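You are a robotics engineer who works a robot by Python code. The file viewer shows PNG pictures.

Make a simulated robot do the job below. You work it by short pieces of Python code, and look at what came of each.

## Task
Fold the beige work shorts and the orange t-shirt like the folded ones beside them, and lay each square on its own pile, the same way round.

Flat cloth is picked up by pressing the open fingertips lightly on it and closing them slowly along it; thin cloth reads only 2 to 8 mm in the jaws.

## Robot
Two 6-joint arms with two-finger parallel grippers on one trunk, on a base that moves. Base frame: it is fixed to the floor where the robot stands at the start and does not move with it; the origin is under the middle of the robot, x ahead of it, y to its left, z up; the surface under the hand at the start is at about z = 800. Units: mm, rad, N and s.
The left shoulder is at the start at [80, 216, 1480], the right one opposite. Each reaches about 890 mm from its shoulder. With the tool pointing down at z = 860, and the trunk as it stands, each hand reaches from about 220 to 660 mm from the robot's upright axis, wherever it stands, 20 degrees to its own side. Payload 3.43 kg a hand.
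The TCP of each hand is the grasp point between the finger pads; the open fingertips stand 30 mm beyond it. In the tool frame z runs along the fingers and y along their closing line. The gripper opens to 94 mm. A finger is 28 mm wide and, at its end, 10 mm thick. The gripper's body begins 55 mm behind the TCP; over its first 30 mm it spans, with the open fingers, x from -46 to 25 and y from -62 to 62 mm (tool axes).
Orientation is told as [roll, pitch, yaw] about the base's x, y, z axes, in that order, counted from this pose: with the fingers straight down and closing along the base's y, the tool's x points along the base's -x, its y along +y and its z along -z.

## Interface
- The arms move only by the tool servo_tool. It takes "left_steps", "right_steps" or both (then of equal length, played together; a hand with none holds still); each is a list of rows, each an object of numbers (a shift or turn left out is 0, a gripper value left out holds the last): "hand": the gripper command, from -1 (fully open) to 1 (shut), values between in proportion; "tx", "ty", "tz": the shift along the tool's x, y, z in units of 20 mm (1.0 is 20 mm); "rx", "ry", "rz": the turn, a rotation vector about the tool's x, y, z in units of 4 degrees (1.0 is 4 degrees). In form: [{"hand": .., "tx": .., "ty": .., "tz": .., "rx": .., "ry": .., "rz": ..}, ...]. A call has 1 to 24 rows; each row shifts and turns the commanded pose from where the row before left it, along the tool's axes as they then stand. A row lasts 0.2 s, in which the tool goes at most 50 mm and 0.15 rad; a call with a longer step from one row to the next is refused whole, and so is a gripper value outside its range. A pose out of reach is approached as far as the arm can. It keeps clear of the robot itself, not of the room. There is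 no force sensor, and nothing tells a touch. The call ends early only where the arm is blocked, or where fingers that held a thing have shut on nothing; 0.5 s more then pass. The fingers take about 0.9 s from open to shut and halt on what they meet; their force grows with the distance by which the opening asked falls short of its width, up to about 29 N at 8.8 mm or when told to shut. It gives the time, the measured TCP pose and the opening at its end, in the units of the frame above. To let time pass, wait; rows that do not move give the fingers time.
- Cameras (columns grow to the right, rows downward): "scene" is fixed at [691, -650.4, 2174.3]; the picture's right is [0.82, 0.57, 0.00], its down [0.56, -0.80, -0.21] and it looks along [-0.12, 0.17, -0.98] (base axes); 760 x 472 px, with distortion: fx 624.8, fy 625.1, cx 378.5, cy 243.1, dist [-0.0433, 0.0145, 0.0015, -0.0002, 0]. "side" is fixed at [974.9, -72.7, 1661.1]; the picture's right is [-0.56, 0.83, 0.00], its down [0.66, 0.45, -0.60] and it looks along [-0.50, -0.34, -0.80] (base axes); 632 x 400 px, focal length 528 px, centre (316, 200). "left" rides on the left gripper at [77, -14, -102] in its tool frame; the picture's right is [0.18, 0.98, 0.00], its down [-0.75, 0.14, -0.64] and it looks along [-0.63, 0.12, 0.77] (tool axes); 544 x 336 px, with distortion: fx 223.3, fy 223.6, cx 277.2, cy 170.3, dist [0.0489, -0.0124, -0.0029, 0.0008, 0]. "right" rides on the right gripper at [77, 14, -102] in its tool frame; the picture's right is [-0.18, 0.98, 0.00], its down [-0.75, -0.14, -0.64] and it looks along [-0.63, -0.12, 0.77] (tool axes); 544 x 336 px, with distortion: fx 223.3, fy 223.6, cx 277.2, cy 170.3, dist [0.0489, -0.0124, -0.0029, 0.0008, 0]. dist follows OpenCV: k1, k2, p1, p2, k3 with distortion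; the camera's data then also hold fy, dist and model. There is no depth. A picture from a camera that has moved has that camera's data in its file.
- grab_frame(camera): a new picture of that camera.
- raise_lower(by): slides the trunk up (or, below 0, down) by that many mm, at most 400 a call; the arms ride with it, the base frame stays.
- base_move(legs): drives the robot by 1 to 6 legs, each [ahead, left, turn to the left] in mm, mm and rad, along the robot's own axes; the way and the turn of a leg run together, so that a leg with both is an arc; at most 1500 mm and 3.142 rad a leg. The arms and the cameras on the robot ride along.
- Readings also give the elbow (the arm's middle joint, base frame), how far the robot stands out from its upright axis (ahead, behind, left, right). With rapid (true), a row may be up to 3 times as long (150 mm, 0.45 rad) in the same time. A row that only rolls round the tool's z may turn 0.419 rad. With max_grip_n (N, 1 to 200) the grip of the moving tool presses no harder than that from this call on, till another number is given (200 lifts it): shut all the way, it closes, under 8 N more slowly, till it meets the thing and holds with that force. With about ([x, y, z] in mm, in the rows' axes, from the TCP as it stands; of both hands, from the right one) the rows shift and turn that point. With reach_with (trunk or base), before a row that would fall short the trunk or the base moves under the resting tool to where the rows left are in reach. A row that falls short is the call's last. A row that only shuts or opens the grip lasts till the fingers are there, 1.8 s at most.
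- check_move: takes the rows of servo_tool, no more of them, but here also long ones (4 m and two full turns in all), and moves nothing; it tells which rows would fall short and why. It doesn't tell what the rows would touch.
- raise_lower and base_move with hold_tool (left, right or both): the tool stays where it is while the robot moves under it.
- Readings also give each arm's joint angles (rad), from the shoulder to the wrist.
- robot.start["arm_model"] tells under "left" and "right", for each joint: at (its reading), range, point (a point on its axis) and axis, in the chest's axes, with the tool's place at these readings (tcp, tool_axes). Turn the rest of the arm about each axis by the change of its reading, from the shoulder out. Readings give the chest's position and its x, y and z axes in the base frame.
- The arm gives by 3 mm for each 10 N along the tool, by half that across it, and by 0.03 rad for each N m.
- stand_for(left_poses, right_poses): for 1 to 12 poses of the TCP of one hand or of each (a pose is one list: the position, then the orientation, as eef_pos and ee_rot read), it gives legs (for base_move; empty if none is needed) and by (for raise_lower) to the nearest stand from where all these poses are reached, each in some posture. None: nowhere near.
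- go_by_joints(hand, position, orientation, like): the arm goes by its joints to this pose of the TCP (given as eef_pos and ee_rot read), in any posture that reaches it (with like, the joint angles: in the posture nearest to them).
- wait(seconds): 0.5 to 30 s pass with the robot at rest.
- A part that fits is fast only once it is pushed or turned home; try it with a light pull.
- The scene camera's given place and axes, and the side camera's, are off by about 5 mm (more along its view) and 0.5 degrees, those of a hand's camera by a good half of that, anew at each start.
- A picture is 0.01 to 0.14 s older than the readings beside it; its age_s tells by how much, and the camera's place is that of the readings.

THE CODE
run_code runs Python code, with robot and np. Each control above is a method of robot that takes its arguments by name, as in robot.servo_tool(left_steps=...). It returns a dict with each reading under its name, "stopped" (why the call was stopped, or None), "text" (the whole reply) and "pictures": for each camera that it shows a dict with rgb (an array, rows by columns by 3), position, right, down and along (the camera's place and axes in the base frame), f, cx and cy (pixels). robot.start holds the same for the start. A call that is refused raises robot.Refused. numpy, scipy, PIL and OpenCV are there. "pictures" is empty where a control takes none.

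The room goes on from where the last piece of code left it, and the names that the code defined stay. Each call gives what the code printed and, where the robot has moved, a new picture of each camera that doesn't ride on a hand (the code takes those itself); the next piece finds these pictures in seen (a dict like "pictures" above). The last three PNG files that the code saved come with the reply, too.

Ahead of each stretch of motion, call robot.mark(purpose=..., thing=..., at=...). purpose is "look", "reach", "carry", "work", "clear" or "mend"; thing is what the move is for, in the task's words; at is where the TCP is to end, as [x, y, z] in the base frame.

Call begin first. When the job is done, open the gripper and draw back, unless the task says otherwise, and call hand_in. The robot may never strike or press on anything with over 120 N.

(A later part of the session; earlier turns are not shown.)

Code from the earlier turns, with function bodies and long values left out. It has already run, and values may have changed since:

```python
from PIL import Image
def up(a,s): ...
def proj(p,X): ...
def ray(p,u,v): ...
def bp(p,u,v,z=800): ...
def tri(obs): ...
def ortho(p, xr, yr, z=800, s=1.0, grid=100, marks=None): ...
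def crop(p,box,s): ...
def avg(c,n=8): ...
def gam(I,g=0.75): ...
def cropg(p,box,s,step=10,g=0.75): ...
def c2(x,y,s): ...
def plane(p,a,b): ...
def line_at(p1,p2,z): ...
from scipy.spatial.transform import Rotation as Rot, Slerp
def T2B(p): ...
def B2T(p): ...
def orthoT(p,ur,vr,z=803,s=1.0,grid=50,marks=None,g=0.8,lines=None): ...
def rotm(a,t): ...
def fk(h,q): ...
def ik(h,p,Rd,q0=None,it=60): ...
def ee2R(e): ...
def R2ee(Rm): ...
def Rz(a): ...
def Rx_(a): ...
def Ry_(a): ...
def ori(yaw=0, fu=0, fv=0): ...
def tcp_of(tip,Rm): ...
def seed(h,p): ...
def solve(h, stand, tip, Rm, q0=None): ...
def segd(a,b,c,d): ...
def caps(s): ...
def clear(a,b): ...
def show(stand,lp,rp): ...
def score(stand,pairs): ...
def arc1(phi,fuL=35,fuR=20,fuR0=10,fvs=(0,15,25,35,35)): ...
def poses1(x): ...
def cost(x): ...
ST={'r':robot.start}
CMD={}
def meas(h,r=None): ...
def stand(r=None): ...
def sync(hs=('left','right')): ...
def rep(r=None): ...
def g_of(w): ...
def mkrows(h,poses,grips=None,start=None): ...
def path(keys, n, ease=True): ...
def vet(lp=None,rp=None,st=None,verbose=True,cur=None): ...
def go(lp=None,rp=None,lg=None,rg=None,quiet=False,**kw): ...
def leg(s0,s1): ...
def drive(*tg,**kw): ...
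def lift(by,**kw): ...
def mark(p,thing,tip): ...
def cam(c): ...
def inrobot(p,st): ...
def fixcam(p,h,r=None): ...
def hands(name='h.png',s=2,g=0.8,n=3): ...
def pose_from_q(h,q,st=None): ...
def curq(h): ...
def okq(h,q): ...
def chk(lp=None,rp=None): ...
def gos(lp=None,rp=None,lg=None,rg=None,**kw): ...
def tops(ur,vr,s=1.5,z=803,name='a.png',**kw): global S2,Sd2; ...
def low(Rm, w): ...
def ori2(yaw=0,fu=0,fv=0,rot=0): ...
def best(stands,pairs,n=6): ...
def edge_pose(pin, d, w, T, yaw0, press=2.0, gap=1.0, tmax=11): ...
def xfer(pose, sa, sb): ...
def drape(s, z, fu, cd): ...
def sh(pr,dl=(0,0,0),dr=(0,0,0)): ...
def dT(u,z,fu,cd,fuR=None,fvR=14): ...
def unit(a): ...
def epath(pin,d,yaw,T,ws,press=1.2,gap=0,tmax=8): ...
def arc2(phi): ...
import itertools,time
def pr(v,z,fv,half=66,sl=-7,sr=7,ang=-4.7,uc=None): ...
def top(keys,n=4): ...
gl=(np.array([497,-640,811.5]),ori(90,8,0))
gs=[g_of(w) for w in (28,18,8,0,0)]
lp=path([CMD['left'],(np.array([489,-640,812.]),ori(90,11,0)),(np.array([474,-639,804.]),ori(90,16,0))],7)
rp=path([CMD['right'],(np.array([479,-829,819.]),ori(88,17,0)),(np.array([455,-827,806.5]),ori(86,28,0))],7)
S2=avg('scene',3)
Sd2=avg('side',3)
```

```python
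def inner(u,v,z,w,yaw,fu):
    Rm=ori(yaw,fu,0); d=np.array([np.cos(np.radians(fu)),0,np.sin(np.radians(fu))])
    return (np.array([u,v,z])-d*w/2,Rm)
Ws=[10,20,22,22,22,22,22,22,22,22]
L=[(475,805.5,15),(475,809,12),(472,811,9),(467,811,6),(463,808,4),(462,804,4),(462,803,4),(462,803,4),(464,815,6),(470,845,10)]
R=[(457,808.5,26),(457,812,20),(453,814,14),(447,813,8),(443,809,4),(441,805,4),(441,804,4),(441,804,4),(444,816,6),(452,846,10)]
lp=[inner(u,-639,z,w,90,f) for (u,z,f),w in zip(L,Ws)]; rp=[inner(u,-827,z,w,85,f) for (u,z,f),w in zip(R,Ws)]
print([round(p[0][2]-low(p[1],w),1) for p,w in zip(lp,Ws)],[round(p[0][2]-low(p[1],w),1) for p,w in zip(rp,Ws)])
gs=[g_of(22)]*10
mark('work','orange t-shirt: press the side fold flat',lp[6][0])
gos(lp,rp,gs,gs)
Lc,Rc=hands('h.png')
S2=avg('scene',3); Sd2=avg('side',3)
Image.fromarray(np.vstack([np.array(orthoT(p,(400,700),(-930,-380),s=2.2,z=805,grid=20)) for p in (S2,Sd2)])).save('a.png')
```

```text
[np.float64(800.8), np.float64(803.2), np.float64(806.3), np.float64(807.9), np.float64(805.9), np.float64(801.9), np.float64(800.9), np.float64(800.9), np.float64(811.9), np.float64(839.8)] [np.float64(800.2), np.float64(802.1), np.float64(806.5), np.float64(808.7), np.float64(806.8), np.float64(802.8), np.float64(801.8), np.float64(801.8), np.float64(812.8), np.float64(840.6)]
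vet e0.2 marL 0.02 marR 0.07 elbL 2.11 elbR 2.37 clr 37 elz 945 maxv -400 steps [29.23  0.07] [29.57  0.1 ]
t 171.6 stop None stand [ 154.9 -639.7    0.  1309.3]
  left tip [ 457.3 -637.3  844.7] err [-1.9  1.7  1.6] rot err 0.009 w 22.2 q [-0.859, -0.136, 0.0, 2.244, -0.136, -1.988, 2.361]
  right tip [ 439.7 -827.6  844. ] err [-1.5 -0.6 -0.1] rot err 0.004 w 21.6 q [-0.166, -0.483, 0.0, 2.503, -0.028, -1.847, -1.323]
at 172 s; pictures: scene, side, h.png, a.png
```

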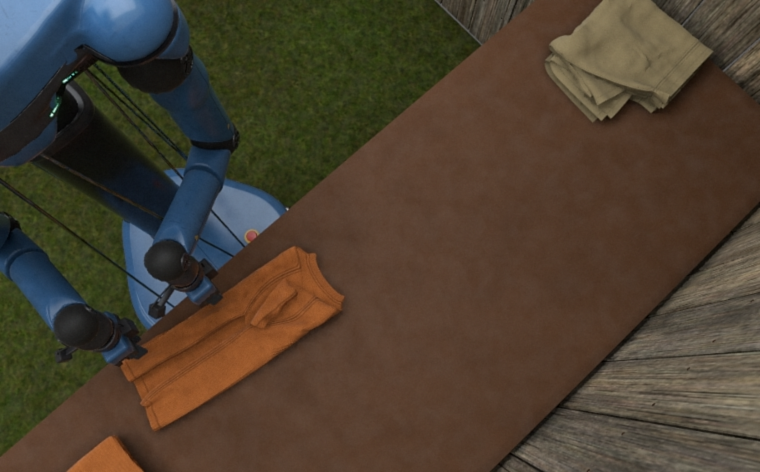

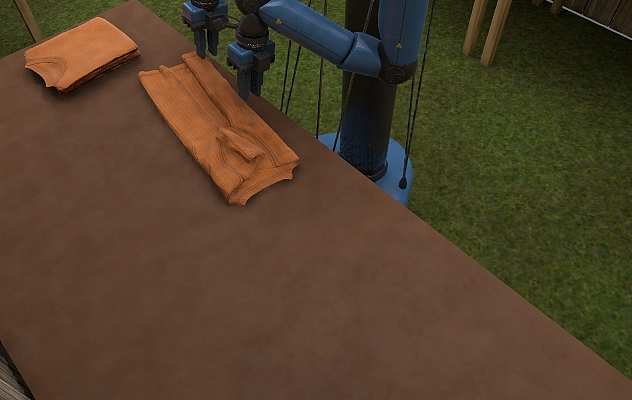

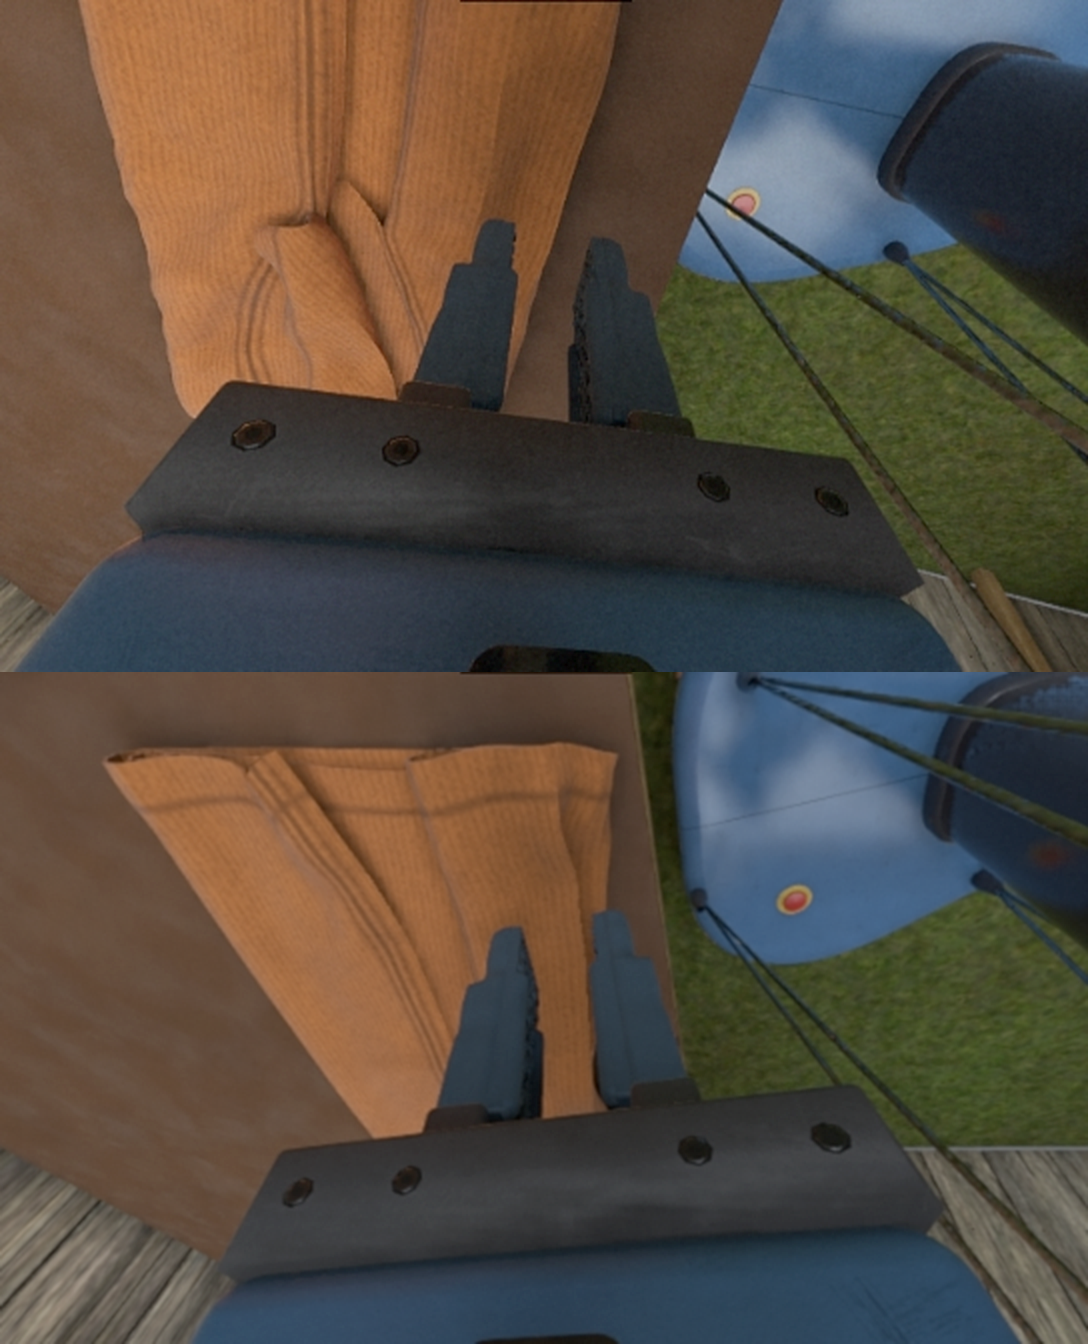

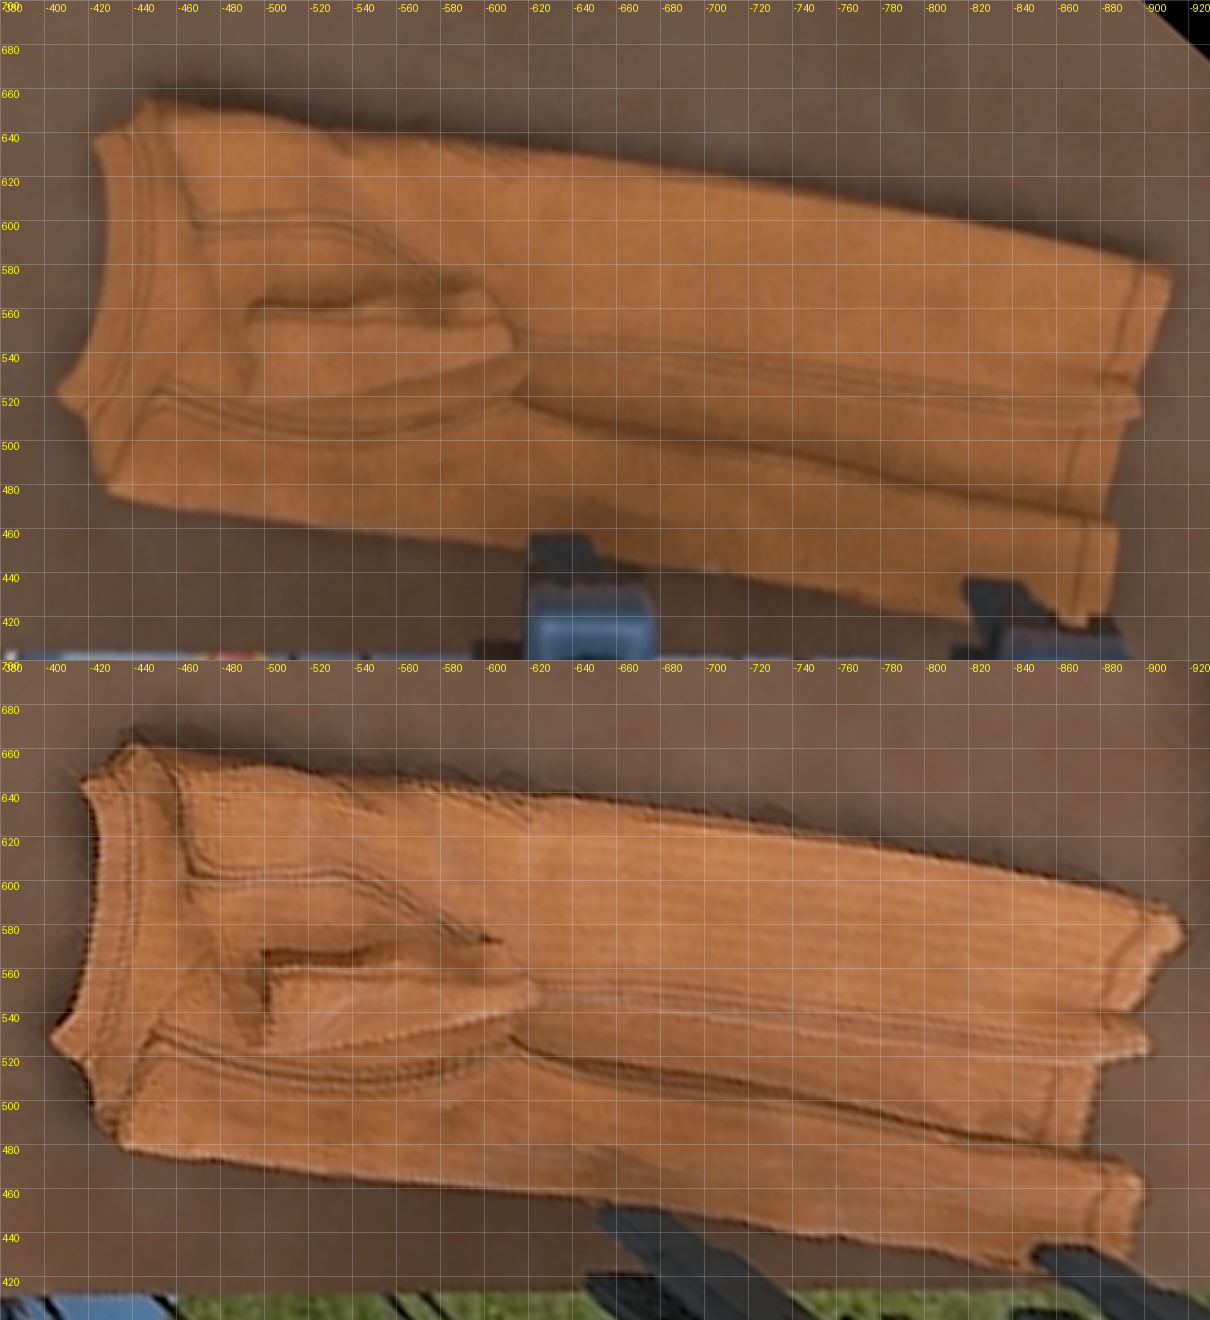

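```python
for px in [(53,45),(70,38),(140,37),(205,39),(250,36),(280,35),(308,40),(140,41),(206,45)]:
    print(px,B2T(bp(Rc,*px,z=802)).round(1),B2T(bp(Rc,*px,z=808)).round(1))
def pr(u,v,z,fv,half=65,sl=-7,sr=7,ang=-9):
    c=np.array([u,v,z],float); n=Rz(ang)@np.array([1.,0,0])
    return ((c+half*n,Rz(ang)@ori(180,sl,fv)),(c-half*n,Rz(ang)@ori(0,sr,fv)))
xy=[(u,v,h) for u in (150,195) for v in range(-525,-224,25) for h in (-35,-45,-55,-65,-75)]
zs=(1300,1360,1420,1500)
PS=dict(h=pr(506,-875,803,6,ang=-11),a=pr(510,-850,1000,-22),d=pr(528,-720,940,-24),e=pr(540,-650,815,-25),e2=pr(545,-620,850,-25))
T_={k:np.array([[score((*s,z),[P]) for z in zs] for s in xy]) for k,P in PS.items()}
rest=np.min([T_[k] for k in ('a','d','e','e2')],0)
m=np.minimum(T_['h'].max(1),rest.max(1)); o=np.argsort(-m)[:6]
for i in o: print(xy[i],round(m[i],2),'h',T_['h'][i].round(2),'rest',rest[i].round(2))
i=o[0]
for k,P in PS.items(): print('  ',k,show((*xy[i],zs[int(np.argmax(T_['h'][i] if k=='h' else rest[i]))]),*P))
cropg(Rc,(30,10,340,160),4).save('a.png')
```

```text
(53, 45) [ 610.8 -913.6  802. ] [ 603.2 -913.3  808. ]
(70, 38) [ 590.9 -913.9  802. ] [ 584.  -913.7  808. ]
(140, 37) [ 532.9 -901.5  802. ] [ 528.1 -901.7  808. ]
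(205, 39) [ 484.6 -889.1  802. ] [ 481.5 -889.7  808. ]
(250, 36) [ 452.2 -883.2  802. ] [ 450.2 -884.   808. ]
(280, 35) [ 432.1 -878.8  802. ] [ 430.8 -879.8  808. ]
(308, 40) [ 414.7 -871.5  802. ] [ 414.1 -872.8  808. ]
(140, 41) [ 534.8 -899.3  802. ] [ 529.9 -899.6  808. ]
(206, 45) [ 485.8 -885.6  802. ] [ 482.6 -886.4  808. ]
(195, -375, -55) -0.12 h [ 0.11 -9.   -9.   -9.  ] rest [-0.19 -0.12 -0.12 -0.12]
(195, -425, -45) -0.13 h [ 0.11 -9.   -9.   -9.  ] rest [-0.31 -0.13 -0.13 -0.13]
(195, -475, -35) -0.15 h [ 0.08 -9.   -9.   -9.  ] rest [-0.41 -0.22 -0.2  -0.15]
(150, -400, -55) -0.16 h [ 0.18 -9.   -9.   -9.  ] rest [-0.17 -0.17 -0.21 -0.16]
(150, -350, -65) -0.17 h [ 0.14 -9.   -9.   -9.  ] rest [-0.17 -0.17 -0.18 -0.17]
(195, -350, -65) -0.17 h [ 0.2 -9.  -9.  -9. ] rest [-0.17 -0.17 -0.17 -0.17]
   h L e0 q[-0.33  0.96  0.46  0.06 -1.56 -2.05] m0.42 elz1121 | R e0 q[-0.22  0.34  1.55  0.16 -1.84 -0.5 ] m0.17 elz971 | clr 60
   a L e0 q[-0.2   0.54  1.62  0.32 -1.88 -2.01] m0.12 elz1069 | R e0 q[-0.49  0.33  1.98 -0.36 -2.04 -0.54] m-0.03 elz1029 | clr 60
   d L e0 q[-0.02  0.19  1.96  0.39 -1.89 -2.17] m0.12 elz1011 | R e0 q[-0.84  0.18  1.96 -0.46 -1.99 -0.22] m0.02 elz1011 | clr 44
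   e L e0 q[ 0.13 -0.04  1.82  0.42 -1.6  -2.45] m0.41 elz997 | R e0 q[-1.03  0.12  1.63 -0.46 -1.71  0.12] m-0.05 elz1005 | clr 13
   e2 L e0 q[ 0.21 -0.08  1.97  0.43 -1.73 -2.47] m0.28 elz996 | R e0 q[-1.1   0.15  1.7  -0.47 -1.83  0.14] m-0.12 elz1008 | clr 6
at 172 s; pictures: a.png
```

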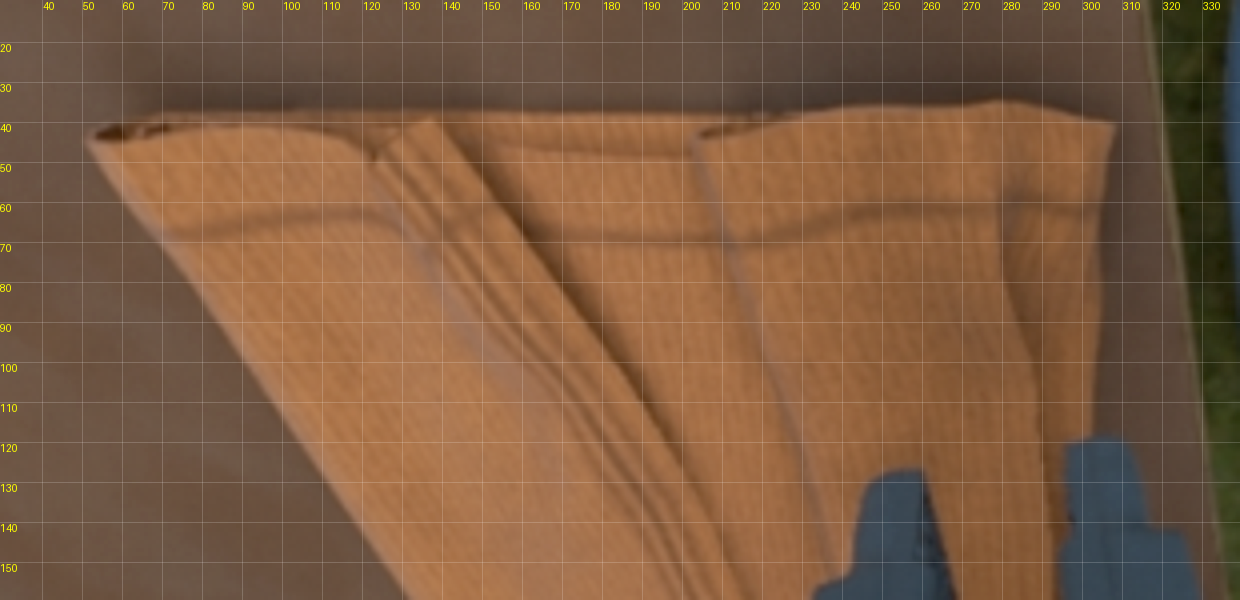

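```python
res=[]
for u,v,h in itertools.product((150,165),(-400,-425,-450,-475),(-40,-45,-50,-55,-60)):
    s1=(u,v,h,1309); s2=(u+38,v+280,h,1309)
    a=score(s1,[pr(505,-878,803,6,ang=-12),pr(505,-878,850,-3,ang=-12),pr(510,-850,942,-24,ang=-10)])
    b=score(s2,[pr(558,-505,815,-32,ang=-8),pr(562,-480,850,-32,ang=-8)])
    res.append((round(min(a,b),2),round(a,2),round(b,2),s1))
res.sort(reverse=True); print(*res[:8],sep='\n')
s1=res[0][3]; s2=(s1[0]+38,s1[1]+280,s1[2],1309)
for s,P in ((s1,pr(505,-878,803,6,ang=-12)),(s1,pr(505,-878,870,-8,ang=-12)),(s1,pr(510,-850,942,-24,ang=-10)),(s2,pr(558,-505,815,-32,ang=-8)),(s2,pr(562,-480,850,-32,ang=-8))): print(show(s,*P))
```

```text
(np.float64(0.02), np.float64(0.04), np.float64(0.02), (150, -400, -60, 1309))
(np.float64(0.02), np.float64(0.02), np.float64(0.04), (165, -400, -60, 1309))
(np.float64(0.01), np.float64(0.01), np.float64(0.04), (150, -400, -55, 1309))
(np.float64(-0.0), np.float64(-0.0), np.float64(0.06), (165, -400, -55, 1309))
(np.float64(-0.01), np.float64(-0.0), np.float64(-0.01), (165, -425, -60, 1309))
(np.float64(-0.02), np.float64(0.01), np.float64(-0.02), (150, -425, -60, 1309))
(np.float64(-0.02), np.float64(-0.02), np.float64(0.01), (150, -425, -55, 1309))
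(np.float64(-0.03), np.float64(-0.03), np.float64(0.03), (165, -425, -55, 1309))
L e0 q[-0.16  0.79  0.75  0.05 -1.7  -2.14] m0.31 elz1080 | R e0 q[-0.4   0.45  1.36  0.15 -1.73 -0.4 ] m0.27 elz998 | clr 54
L e0 q[-0.1   0.62  1.28  0.19 -1.85 -2.15] m0.16 elz1035 | R e0 q[-0.51  0.43  1.6  -0.1  -1.86 -0.37] m0.15 elz995 | clr 49
L e0 q[ 0.01  0.47  1.72  0.39 -1.91 -2.12] m0.09 elz1002 | R e0 q[-0.68  0.43  1.78 -0.42 -1.97 -0.42] m0.04 elz995 | clr 50
L e0 q[ 0.15  0.15  1.72  0.49 -1.56 -2.35] m0.45 elz956 | R e0 q[-0.88  0.26  1.56 -0.55 -1.65 -0.15] m0.10 elz969 | clr 27
L e0 q[ 0.2   0.12  1.86  0.5  -1.68 -2.34] m0.32 elz954 | R e0 q[-0.94  0.28  1.64 -0.57 -1.77 -0.16] m0.04 elz972 | clr 25
at 172 s; pictures: none, as the robot has not moved
```

```python
S1=(158,-395,-58,1309.3); st=stand()
pg=pr(507,-872,878,-6,ang=-12)
tl,tr=xfer(pg[0],S1,st),xfer(pg[1],S1,st); print(tl[0],tr[0]); print(show(st,tl,tr))
def spin(a,b,dyaw,n,bow=(0,0,0)):
    # from pose a to pose b, turning by about dyaw about the vertical
    Re=Rz(-dyaw)@b[1]; s=np.linspace(0,1,n+1)[1:]; s=0.6*s+0.4*(3*s**2-2*s**3)
    Rr=Slerp([0,1],Rot.from_matrix(np.array([a[1],Re])))(s).as_matrix(); out=[]
    for k,t in enumerate(s):
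        p=a[0]+(b[0]-a[0])*t+np.array(bow)*4*t*(1-t)
        # keep the lean in the table frame, spin about the fingers
        z=a[1][:,2]*(1-t)+b[1][:,2]*t; z/=np.linalg.norm(z)
        R1=Rz(dyaw*t)@Rr[k]; ax=np.cross(R1[:,2],z); R1=Rot.from_rotvec(ax/ max(np.linalg.norm(ax),1e-9)*np.arcsin(min(np.linalg.norm(ax),1))).as_matrix()@R1
        out.append((p,R1))
    return out
n=18
lp=spin(CMD['left'],tl,-(90+134),n,bow=(0,35,25)); rp=spin(CMD['right'],tr,-(85-46),n,bow=(0,-25,20))
o=vet(lp,rp); print(o[:,[1,2,5]].round(2).T)
print(np.abs(lp[-1][1]-tl[1]).max(),np.abs(rp[-1][1]-tr[1]).max())
a={'left_steps':mkrows('left',lp),'right_steps':mkrows('right',rp)}; print(robot.check_move(**a)['text'][:400])
```

```text
[ 789.48004531 -549.66574513  878.        ] [ 699.18922806 -643.19418102  878.        ]
L e0 q[-0.16  0.66  1.23  0.17 -1.87 -2.14] m0.14 elz1045 | R e0 q[-0.45  0.41  1.66 -0.06 -1.91 -0.38] m0.09 elz992 | clr 51
vet e0.0 marL -0.09 marR -0.06 elbL 1.23 elbR 1.66 clr 42 elz 945 maxv -420 steps [23.75  0.26] [21.64  0.05]
[[ 1.0000e-02 -0.0000e+00 -2.0000e-02 -4.0000e-02 -6.0000e-02 -7.0000e-02
  -8.0000e-02 -9.0000e-02 -9.0000e-02 -8.0000e-02 -7.0000e-02 -5.0000e-02
  -3.0000e-02  0.0000e+00  3.0000e-02  7.0000e-02  1.0000e-01  1.4000e-01]
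 [ 8.0000e-02  9.0000e-02  6.0000e-02  3.0000e-02 -0.0000e+00 -3.0000e-02
  -4.0000e-02 -6.0000e-02 -6.0000e-02 -6.0000e-02 -5.0000e-02 -4.0000e-02
  -2.0000e-02 -0.0000e+00  2.0000e-02  5.0000e-02  7.0000e-02  9.0000e-02]
 [ 4.2460e+01  5.1140e+01  6.2660e+01  7.4590e+01  8.9850e+01  1.0733e+02
   1.0813e+02  1.0278e+02  9.7000e+01  9.1120e+01  8.5400e+01  8.0210e+01
   7.5630e+01  7.1530e+01  6.7840e+01  6.4580e+01  6.1420e+01  5.1200e+01]]
4.440892098500626e-16 7.771561172376096e-16
left hand would fall short: row 3, 4, 5, 6, 7, 8, 9, 10, 11, 12, 13, 14 (row 3: joint 5 at its end (1 is at the shoulder); short by 6.0 mm and 0.052 rad; another posture of the arm reaches the last pose; with reach_with the robot looks for a place from which the rows are in reach)
right hand would fall short: row 6, 7, 8, 9, 10, 11, 12, 13 (row 6: joint 5 at its end (1 is at the shoulder); short b
at 172 s; pictures: scene, side
```

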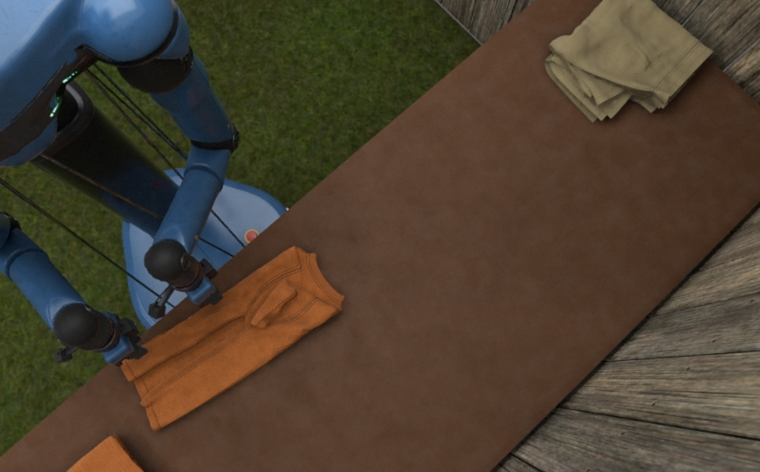

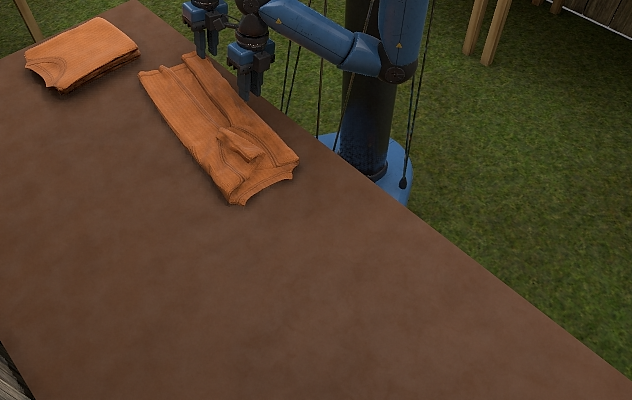

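```python
def leanbow(ps,deg):
    n=len(ps); return [(p,Ry_(-deg*np.sin(np.pi*(k+1)/n))@Rm) for k,(p,Rm) in enumerate(ps)]
lp=leanbow(spin(CMD['left'],tl,-(90+134),n,bow=(0,35,12)),13); rp=leanbow(spin(CMD['right'],tr,-(85-46),n,bow=(0,-25,10)),12)
o=vet(lp,rp); print(o[:,[1,2]].round(2).T)
if chk(lp,rp):
    mark('reach','orange t-shirt: hem',[570,-885,803])
    r=go(lp,rp,[g_of(36)]*n,[g_of(36)]*n,rapid=True)
```

```text
vet e0.0 marL 0.05 marR 0.07 elbL 1.23 elbR 1.66 clr 43 elz 945 maxv -413 steps [23.42  0.26] [21.97  0.05]
[[0.05 0.08 0.1  0.13 0.15 0.16 0.17 0.17 0.16 0.16 0.15 0.14 0.13 0.12
  0.12 0.12 0.13 0.14]
 [0.07 0.07 0.08 0.1  0.12 0.14 0.17 0.21 0.21 0.2  0.18 0.16 0.15 0.13
  0.12 0.11 0.1  0.09]]
t 175.7 stop None stand [ 154.6 -639.9    0.  1309.3]
  left tip [ 787.6 -550.   879. ] err [-1.9 -0.3  1. ] rot err 0.010 w 36.3 q [-0.157, 0.654, 0.0, 1.243, 0.169, -1.878, -2.145]
  right tip [ 697.8 -644.1  878.8] err [-1.4 -0.9  0.8] rot err 0.004 w 35.4 q [-0.454, 0.405, 0.0, 1.667, -0.058, -1.916, -0.377]
at 176 s; pictures: scene, side
```

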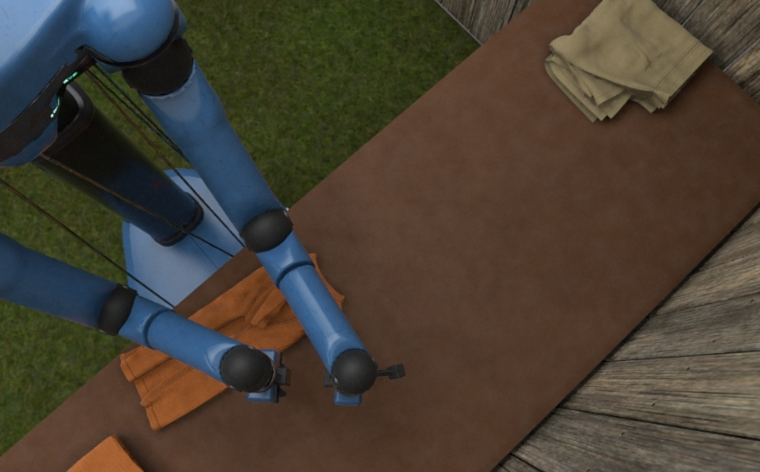

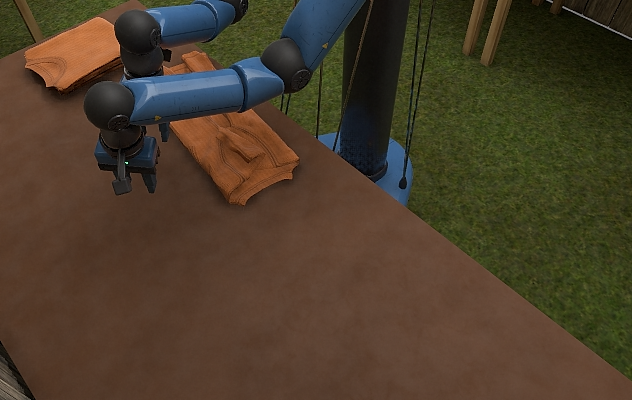

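```python
r=drive(S1[:3])
r=robot.wait(seconds=0.5); ST['r']=r; sync(); rep()
Lc,Rc=hands('h.png')
Image.fromarray(np.hstack([np.array(orthoT(p,(390,630),(-960,-800),s=3.5,z=803,grid=20)) for p in (Lc,Rc)])).save('a.png')
```

```text
t 179.1 stop None stand [ 153.4 -396.8  -58.2 1309.3]
  left tip [ 562.7 -887.8  878.9] err [0. 0. 0.] rot err 0.000 w 36.3 q [-0.157, 0.653, 0.0, 1.243, 0.169, -1.878, -2.142]
  right tip [ 435.7 -860.9  878.9] err [0. 0. 0.] rot err 0.000 w 35.4 q [-0.454, 0.405, 0.0, 1.667, -0.058, -1.916, -0.377]
t 179.7 stop None stand [ 153.3 -397.2  -58.3 1309.3]
  left tip [ 562.5 -888.1  878.7] err [0. 0. 0.] rot err 0.000 w 36.3 q [-0.157, 0.653, 0.0, 1.243, 0.169, -1.878, -2.142]
  right tip [ 435.7 -861.3  878.7] err [0. 0. 0.] rot err 0.000 w 35.4 q [-0.454, 0.405, 0.0, 1.667, -0.058, -1.916, -0.377]
at 180 s; pictures: scene, side, h.png, a.png
```

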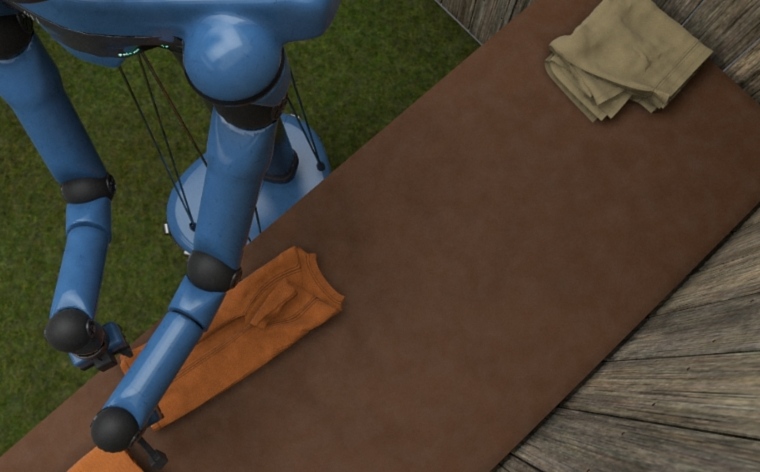

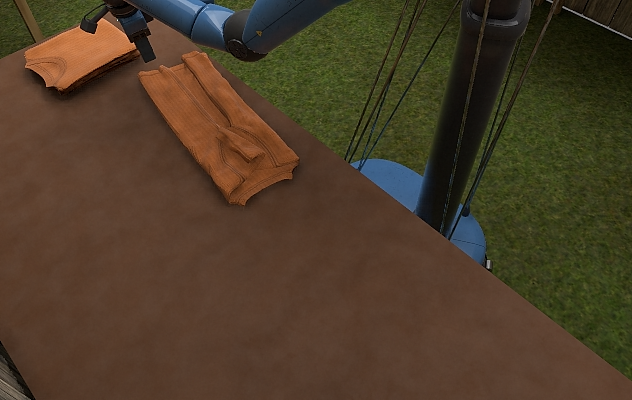

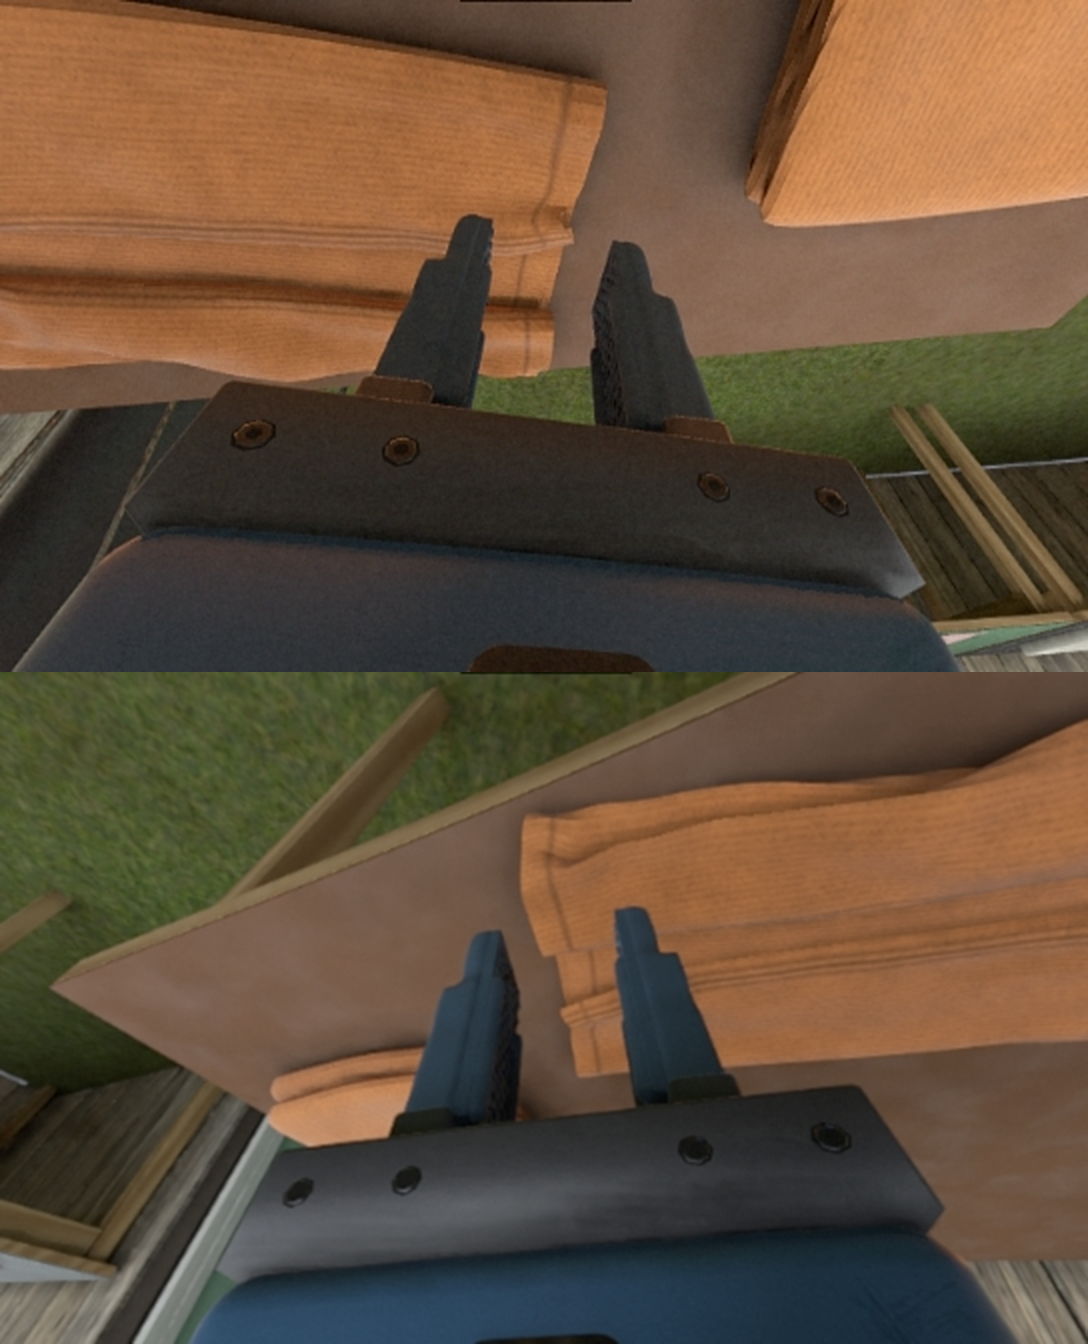

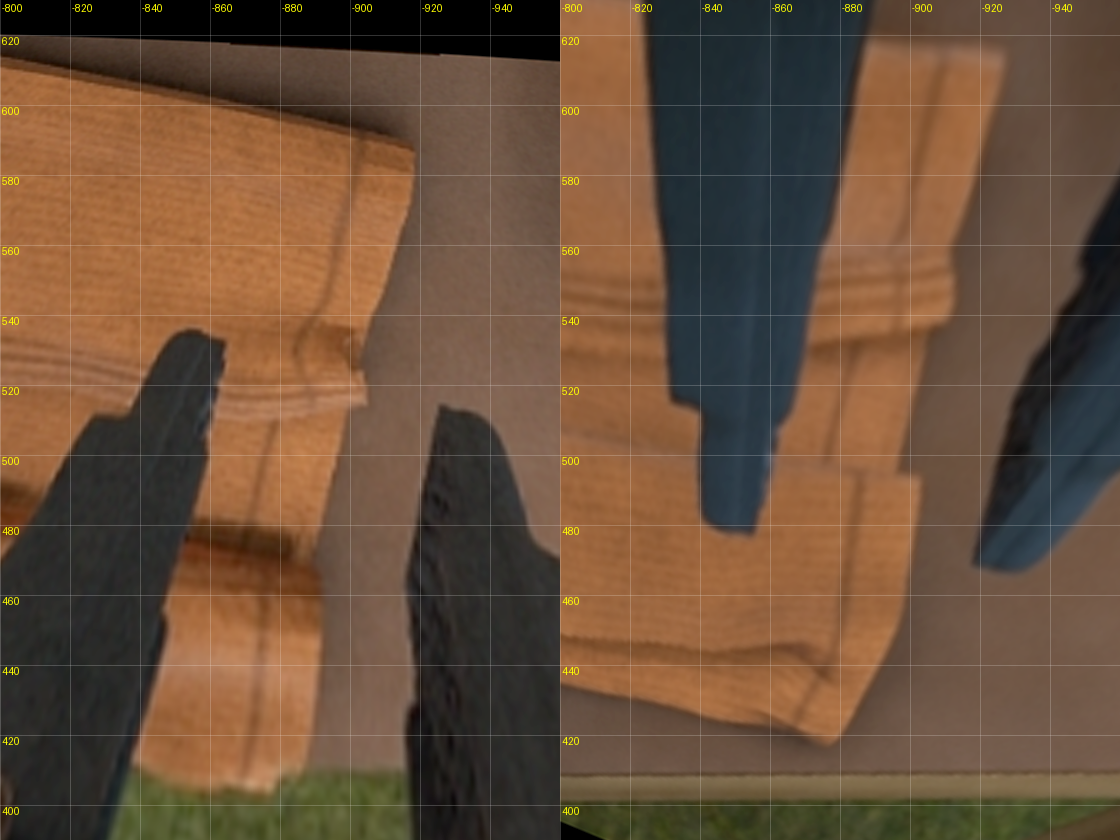

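```python
dH=unit(-102)[:2] if len(unit(0))==3 else unit(-102)
print(dH)
def splay(pose,d,deg,dz=1.0):
    d3=np.array([d[0],d[1],0.]); return (pose[0]+[0,0,dz],Rot.from_rotvec(d3*np.radians(deg)).as_matrix()@pose[1])
pinL=np.array([566,-914.])-31*dH; pinR=np.array([441,-890.])-31*dH
def eL(w): return splay(edge_pose(pinL,dH,w,5.5,168,press=1.4,gap=0,tmax=11),dH,-6,0.9)
def eR(w): return splay(edge_pose(pinR,dH,w,8.0,-12,press=1.6,gap=0,tmax=14),dH,6,0.9)
print(eL(38)[1][:,2].round(2),eR(38)[1][:,2].round(2))
st=stand()
for w in (38,20,6): print(eL(w)[0].round(1),eR(w)[0].round(1),show(st,eL(w),eR(w)))
```

```text
[-0.20791169 -0.9781476 ]
[-0.07  0.15 -0.99] [ 0.14  0.16 -0.98]
[ 568.5 -902.1  801.9] [ 443.6 -877.9  803.1] L e0 q[-0.21  0.94  0.46  0.02 -1.56 -2.13] m0.42 elz1125 | R e0 q[-0.31  0.49  1.27  0.22 -1.76 -0.46] m0.25 elz1008 | clr 52
[ 570.4 -893.3  802.4] [ 445.4 -869.2  804.2] L e0 q[-0.22  1.05  0.22 -0.01 -1.49 -2.12] m0.18 elz1162 | R e0 q[-0.31  0.5   1.26  0.27 -1.78 -0.46] m0.23 elz1009 | clr 51
[ 571.8 -886.6  803.7] [ 446.8 -862.5  805.9] L e0 q[-0.21  0.93  0.47 -0.01 -1.62 -2.13] m0.39 elz1122 | R e0 q[-0.32  0.49  1.28  0.27 -1.78 -0.45] m0.22 elz1007 | clr 51
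at 180 s; pictures: none, as the robot has not moved
```

```python
def eL(w): return splay(edge_pose(pinL,dH,w,5.5,168,press=1.4,gap=0,tmax=8),dH,-6,0.9)
a,b=eL(38),eR(38)
lp=path([CMD['left'],(a[0]+[-1,2,28],a[1]),a],8); rp=path([CMD['right'],(b[0]+[-1,2,28],b[1]),b],8)
gos(lp,rp,[g_of(38)]*8,[g_of(38)]*8)
Lc,Rc=hands('h.png')
```

```text
vet e0.2 marL 0.15 marR 0.11 elbL 0.46 elbR 1.27 clr 52 elz 993 maxv -589 steps [15.07  0.07] [15.46  0.09]
t 181.5 stop None stand [ 152.5 -395.6  -58.3 1309.6]
  left tip [ 568.2 -901.8  804.3] err [-0.4  0.3  2.4] rot err 0.009 w 36.3 q [-0.211, 0.927, 0.0, 0.487, 0.024, -1.573, -2.129]
  right tip [ 443.2 -877.8  807.3] err [-0.3  0.2  4.2] rot err 0.005 w 38.4 q [-0.316, 0.492, 0.0, 1.283, 0.216, -1.768, -0.457]
at 182 s; pictures: scene, side, h.png
```

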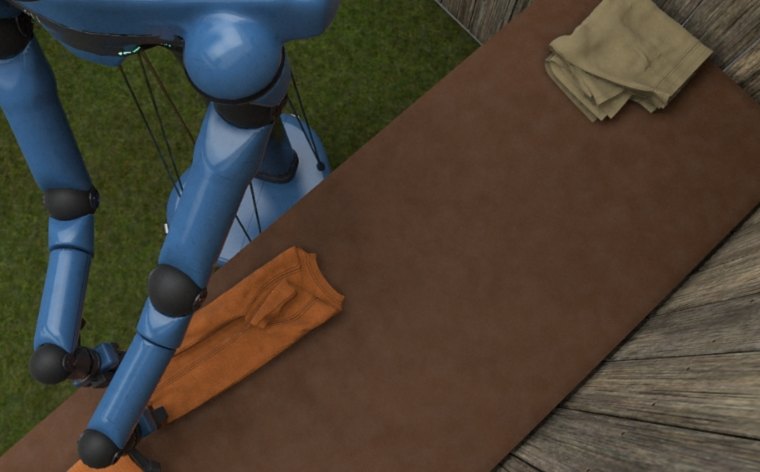

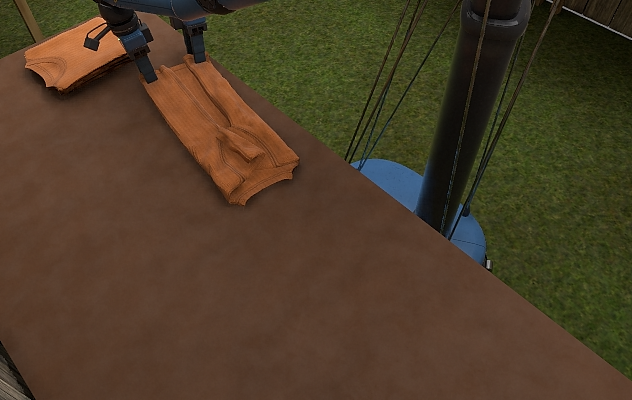

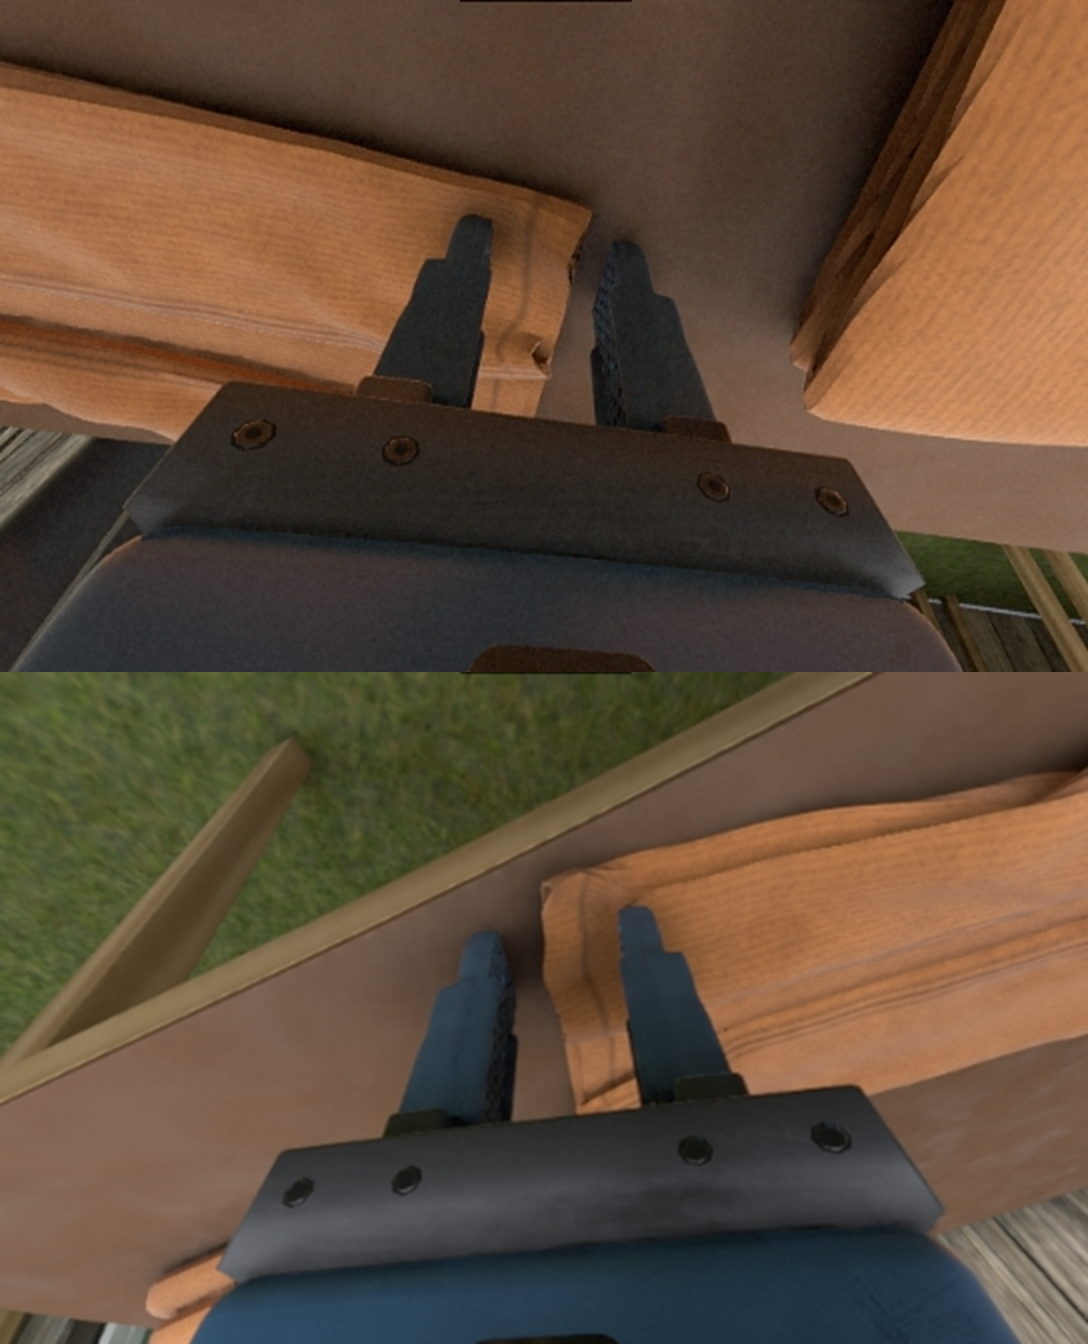

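```python
def eL(w): return splay(edge_pose(pinL,dH,w,6.3,168,press=1.6,gap=0,tmax=10.5),dH,-5,0.8)
def eR(w): return splay(edge_pose(pinR,dH,w,10.8,-12,press=1.8,gap=0,tmax=19),dH,5,0.8)
ws=[37,33,28,22,16,11,8,8,8]; gw=[33,28,22,16,10,4,0,0,0]
lp=[eL(w) for w in ws]; rp=[eR(max(w,10)) for w in ws]
gs=[g_of(w) for w in gw]
mark('reach','orange t-shirt: hem',lp[-1][0])
gos(lp,rp,gs,gs)
Lc,Rc=hands('h.png')
```

```text
vet e1.3 marL 0.19 marR 0.20 elbL 0.23 elbR 1.15 clr 47 elz 1017 maxv -643 steps [3.   0.03] [3.   0.07]
t 183.4 stop None stand [ 153.1 -397.2  -58.3 1309.3]
  left tip [ 572.1 -888.1  805.6] err [ 0.5 -0.6  1.5] rot err 0.006 w 5.4 q [-0.218, 0.894, 0.0, 0.555, -0.026, -1.648, -2.128]
  right tip [ 445.8 -864.1  807.9] err [-0.6  0.2  0.5] rot err 0.004 w 4.8 q [-0.288, 0.531, 0.0, 1.201, 0.339, -1.81, -0.463]
at 183 s; pictures: scene, side, h.png
```

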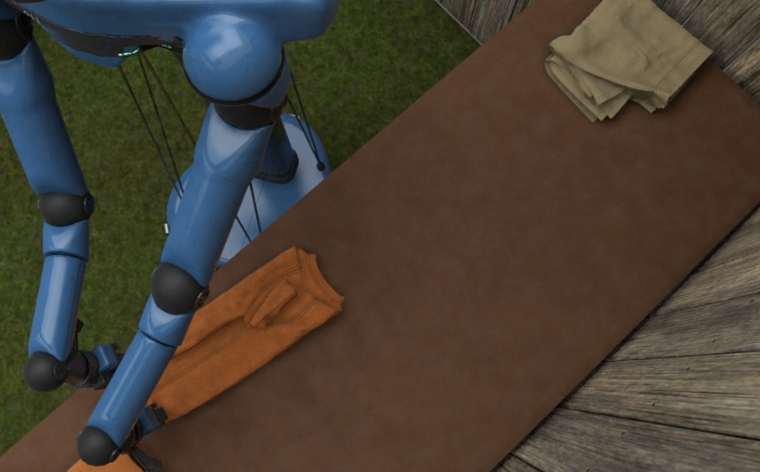

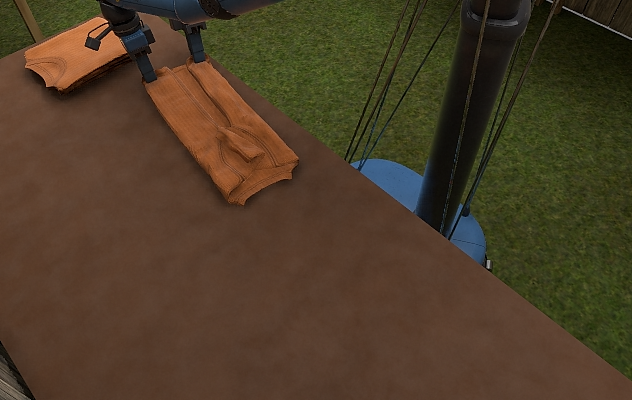

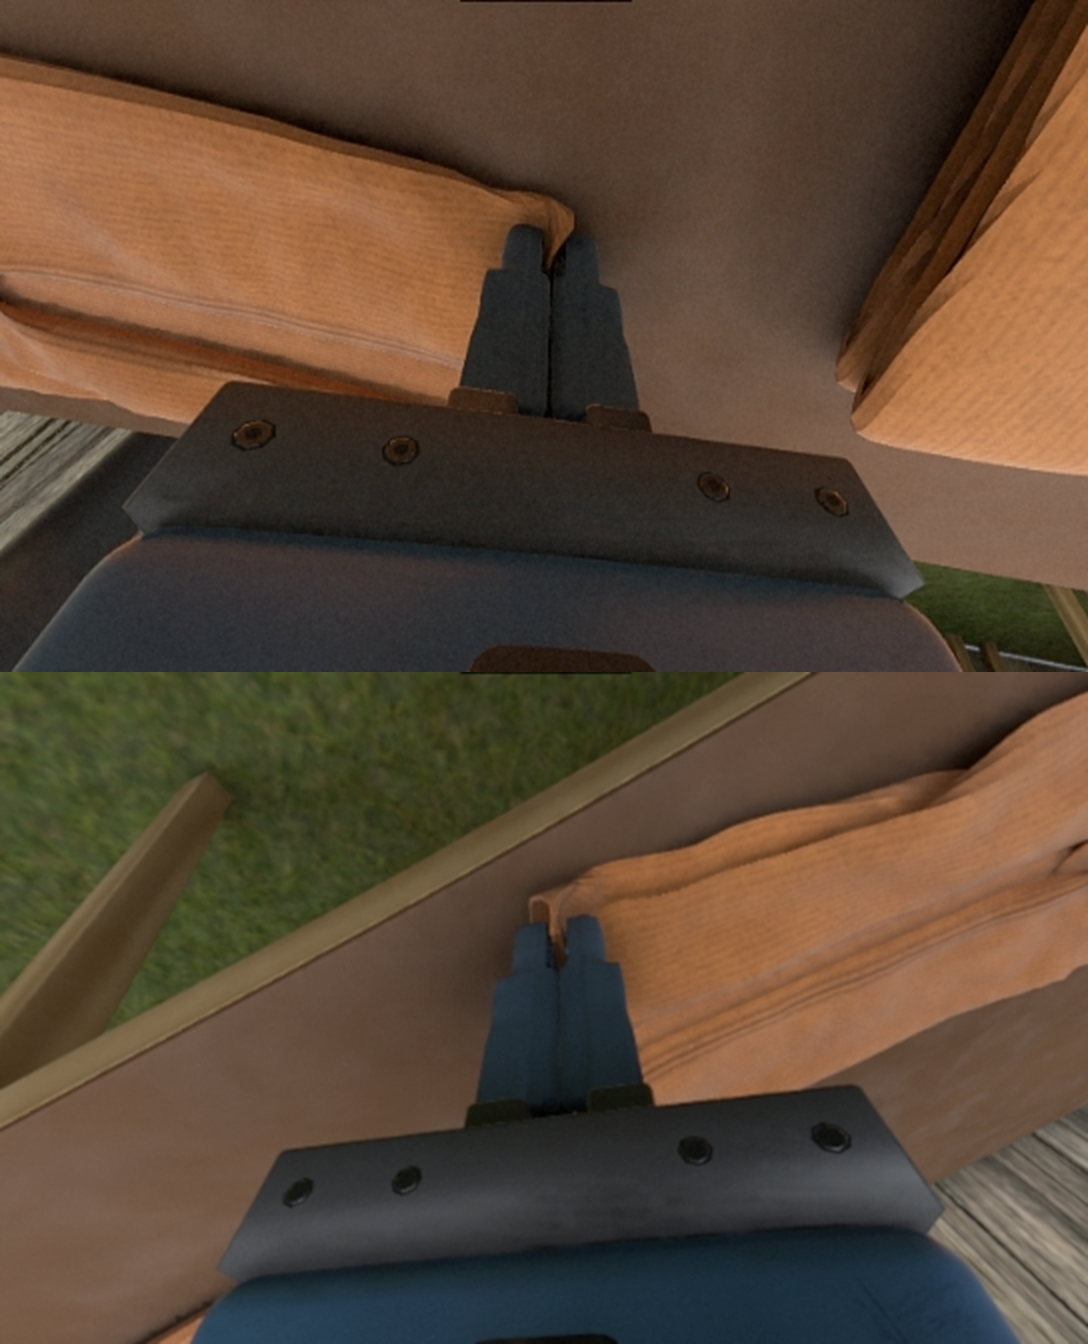

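```python
half=63.5
def pr(u,v,z,fv,half=63.5,sl=-7,sr=7,ang=-9):
    c=np.array([u,v,z],float); n=Rz(ang)@np.array([1.,0,0])
    return ((c+half*n,Rz(ang)@ori(180,sl,fv)),(c-half*n,Rz(ang)@ori(0,sr,fv)))
k1=pr(510,-872,865,-6,ang=-10.5); k2=pr(514,-845,940,-27,ang=-9.5)
lp=path([CMD['left'],k1[0],k2[0]],11); rp=path([CMD['right'],k1[1],k2[1]],11)
mark('work','orange t-shirt: fold the hem half over the collar half',[620,-520,815])
gos(lp,rp)
Lc,Rc=hands('h.png')
S2=avg('scene',3); Sd2=avg('side',3)
Image.fromarray(np.vstack([np.array(orthoT(p,(400,700),(-930,-380),s=2.2,z=805,grid=20)) for p in (S2,Sd2)])).save('a.png')
```

```text
vet e0.0 marL 0.15 marR 0.06 elbL 0.66 elbR 1.25 clr 47 elz 990 maxv -514 steps [17.27  0.08] [17.01  0.1 ]
t 186.1 stop None stand [ 153.6 -397.4  -58.3 1309.3]
  left tip [ 576.5 -855.2  940.5] err [-0.1  0.3  0.5] rot err 0.003 w 3.6 q [-0.012, 0.443, 0.0, 1.733, 0.412, -1.862, -2.124]
  right tip [ 451.5 -834.1  940.6] err [0.1 0.4 0.6] rot err 0.001 w 3.3 q [-0.688, 0.4, 0.0, 1.806, -0.475, -1.95, -0.428]
at 186 s; pictures: scene, side, h.png, a.png
```

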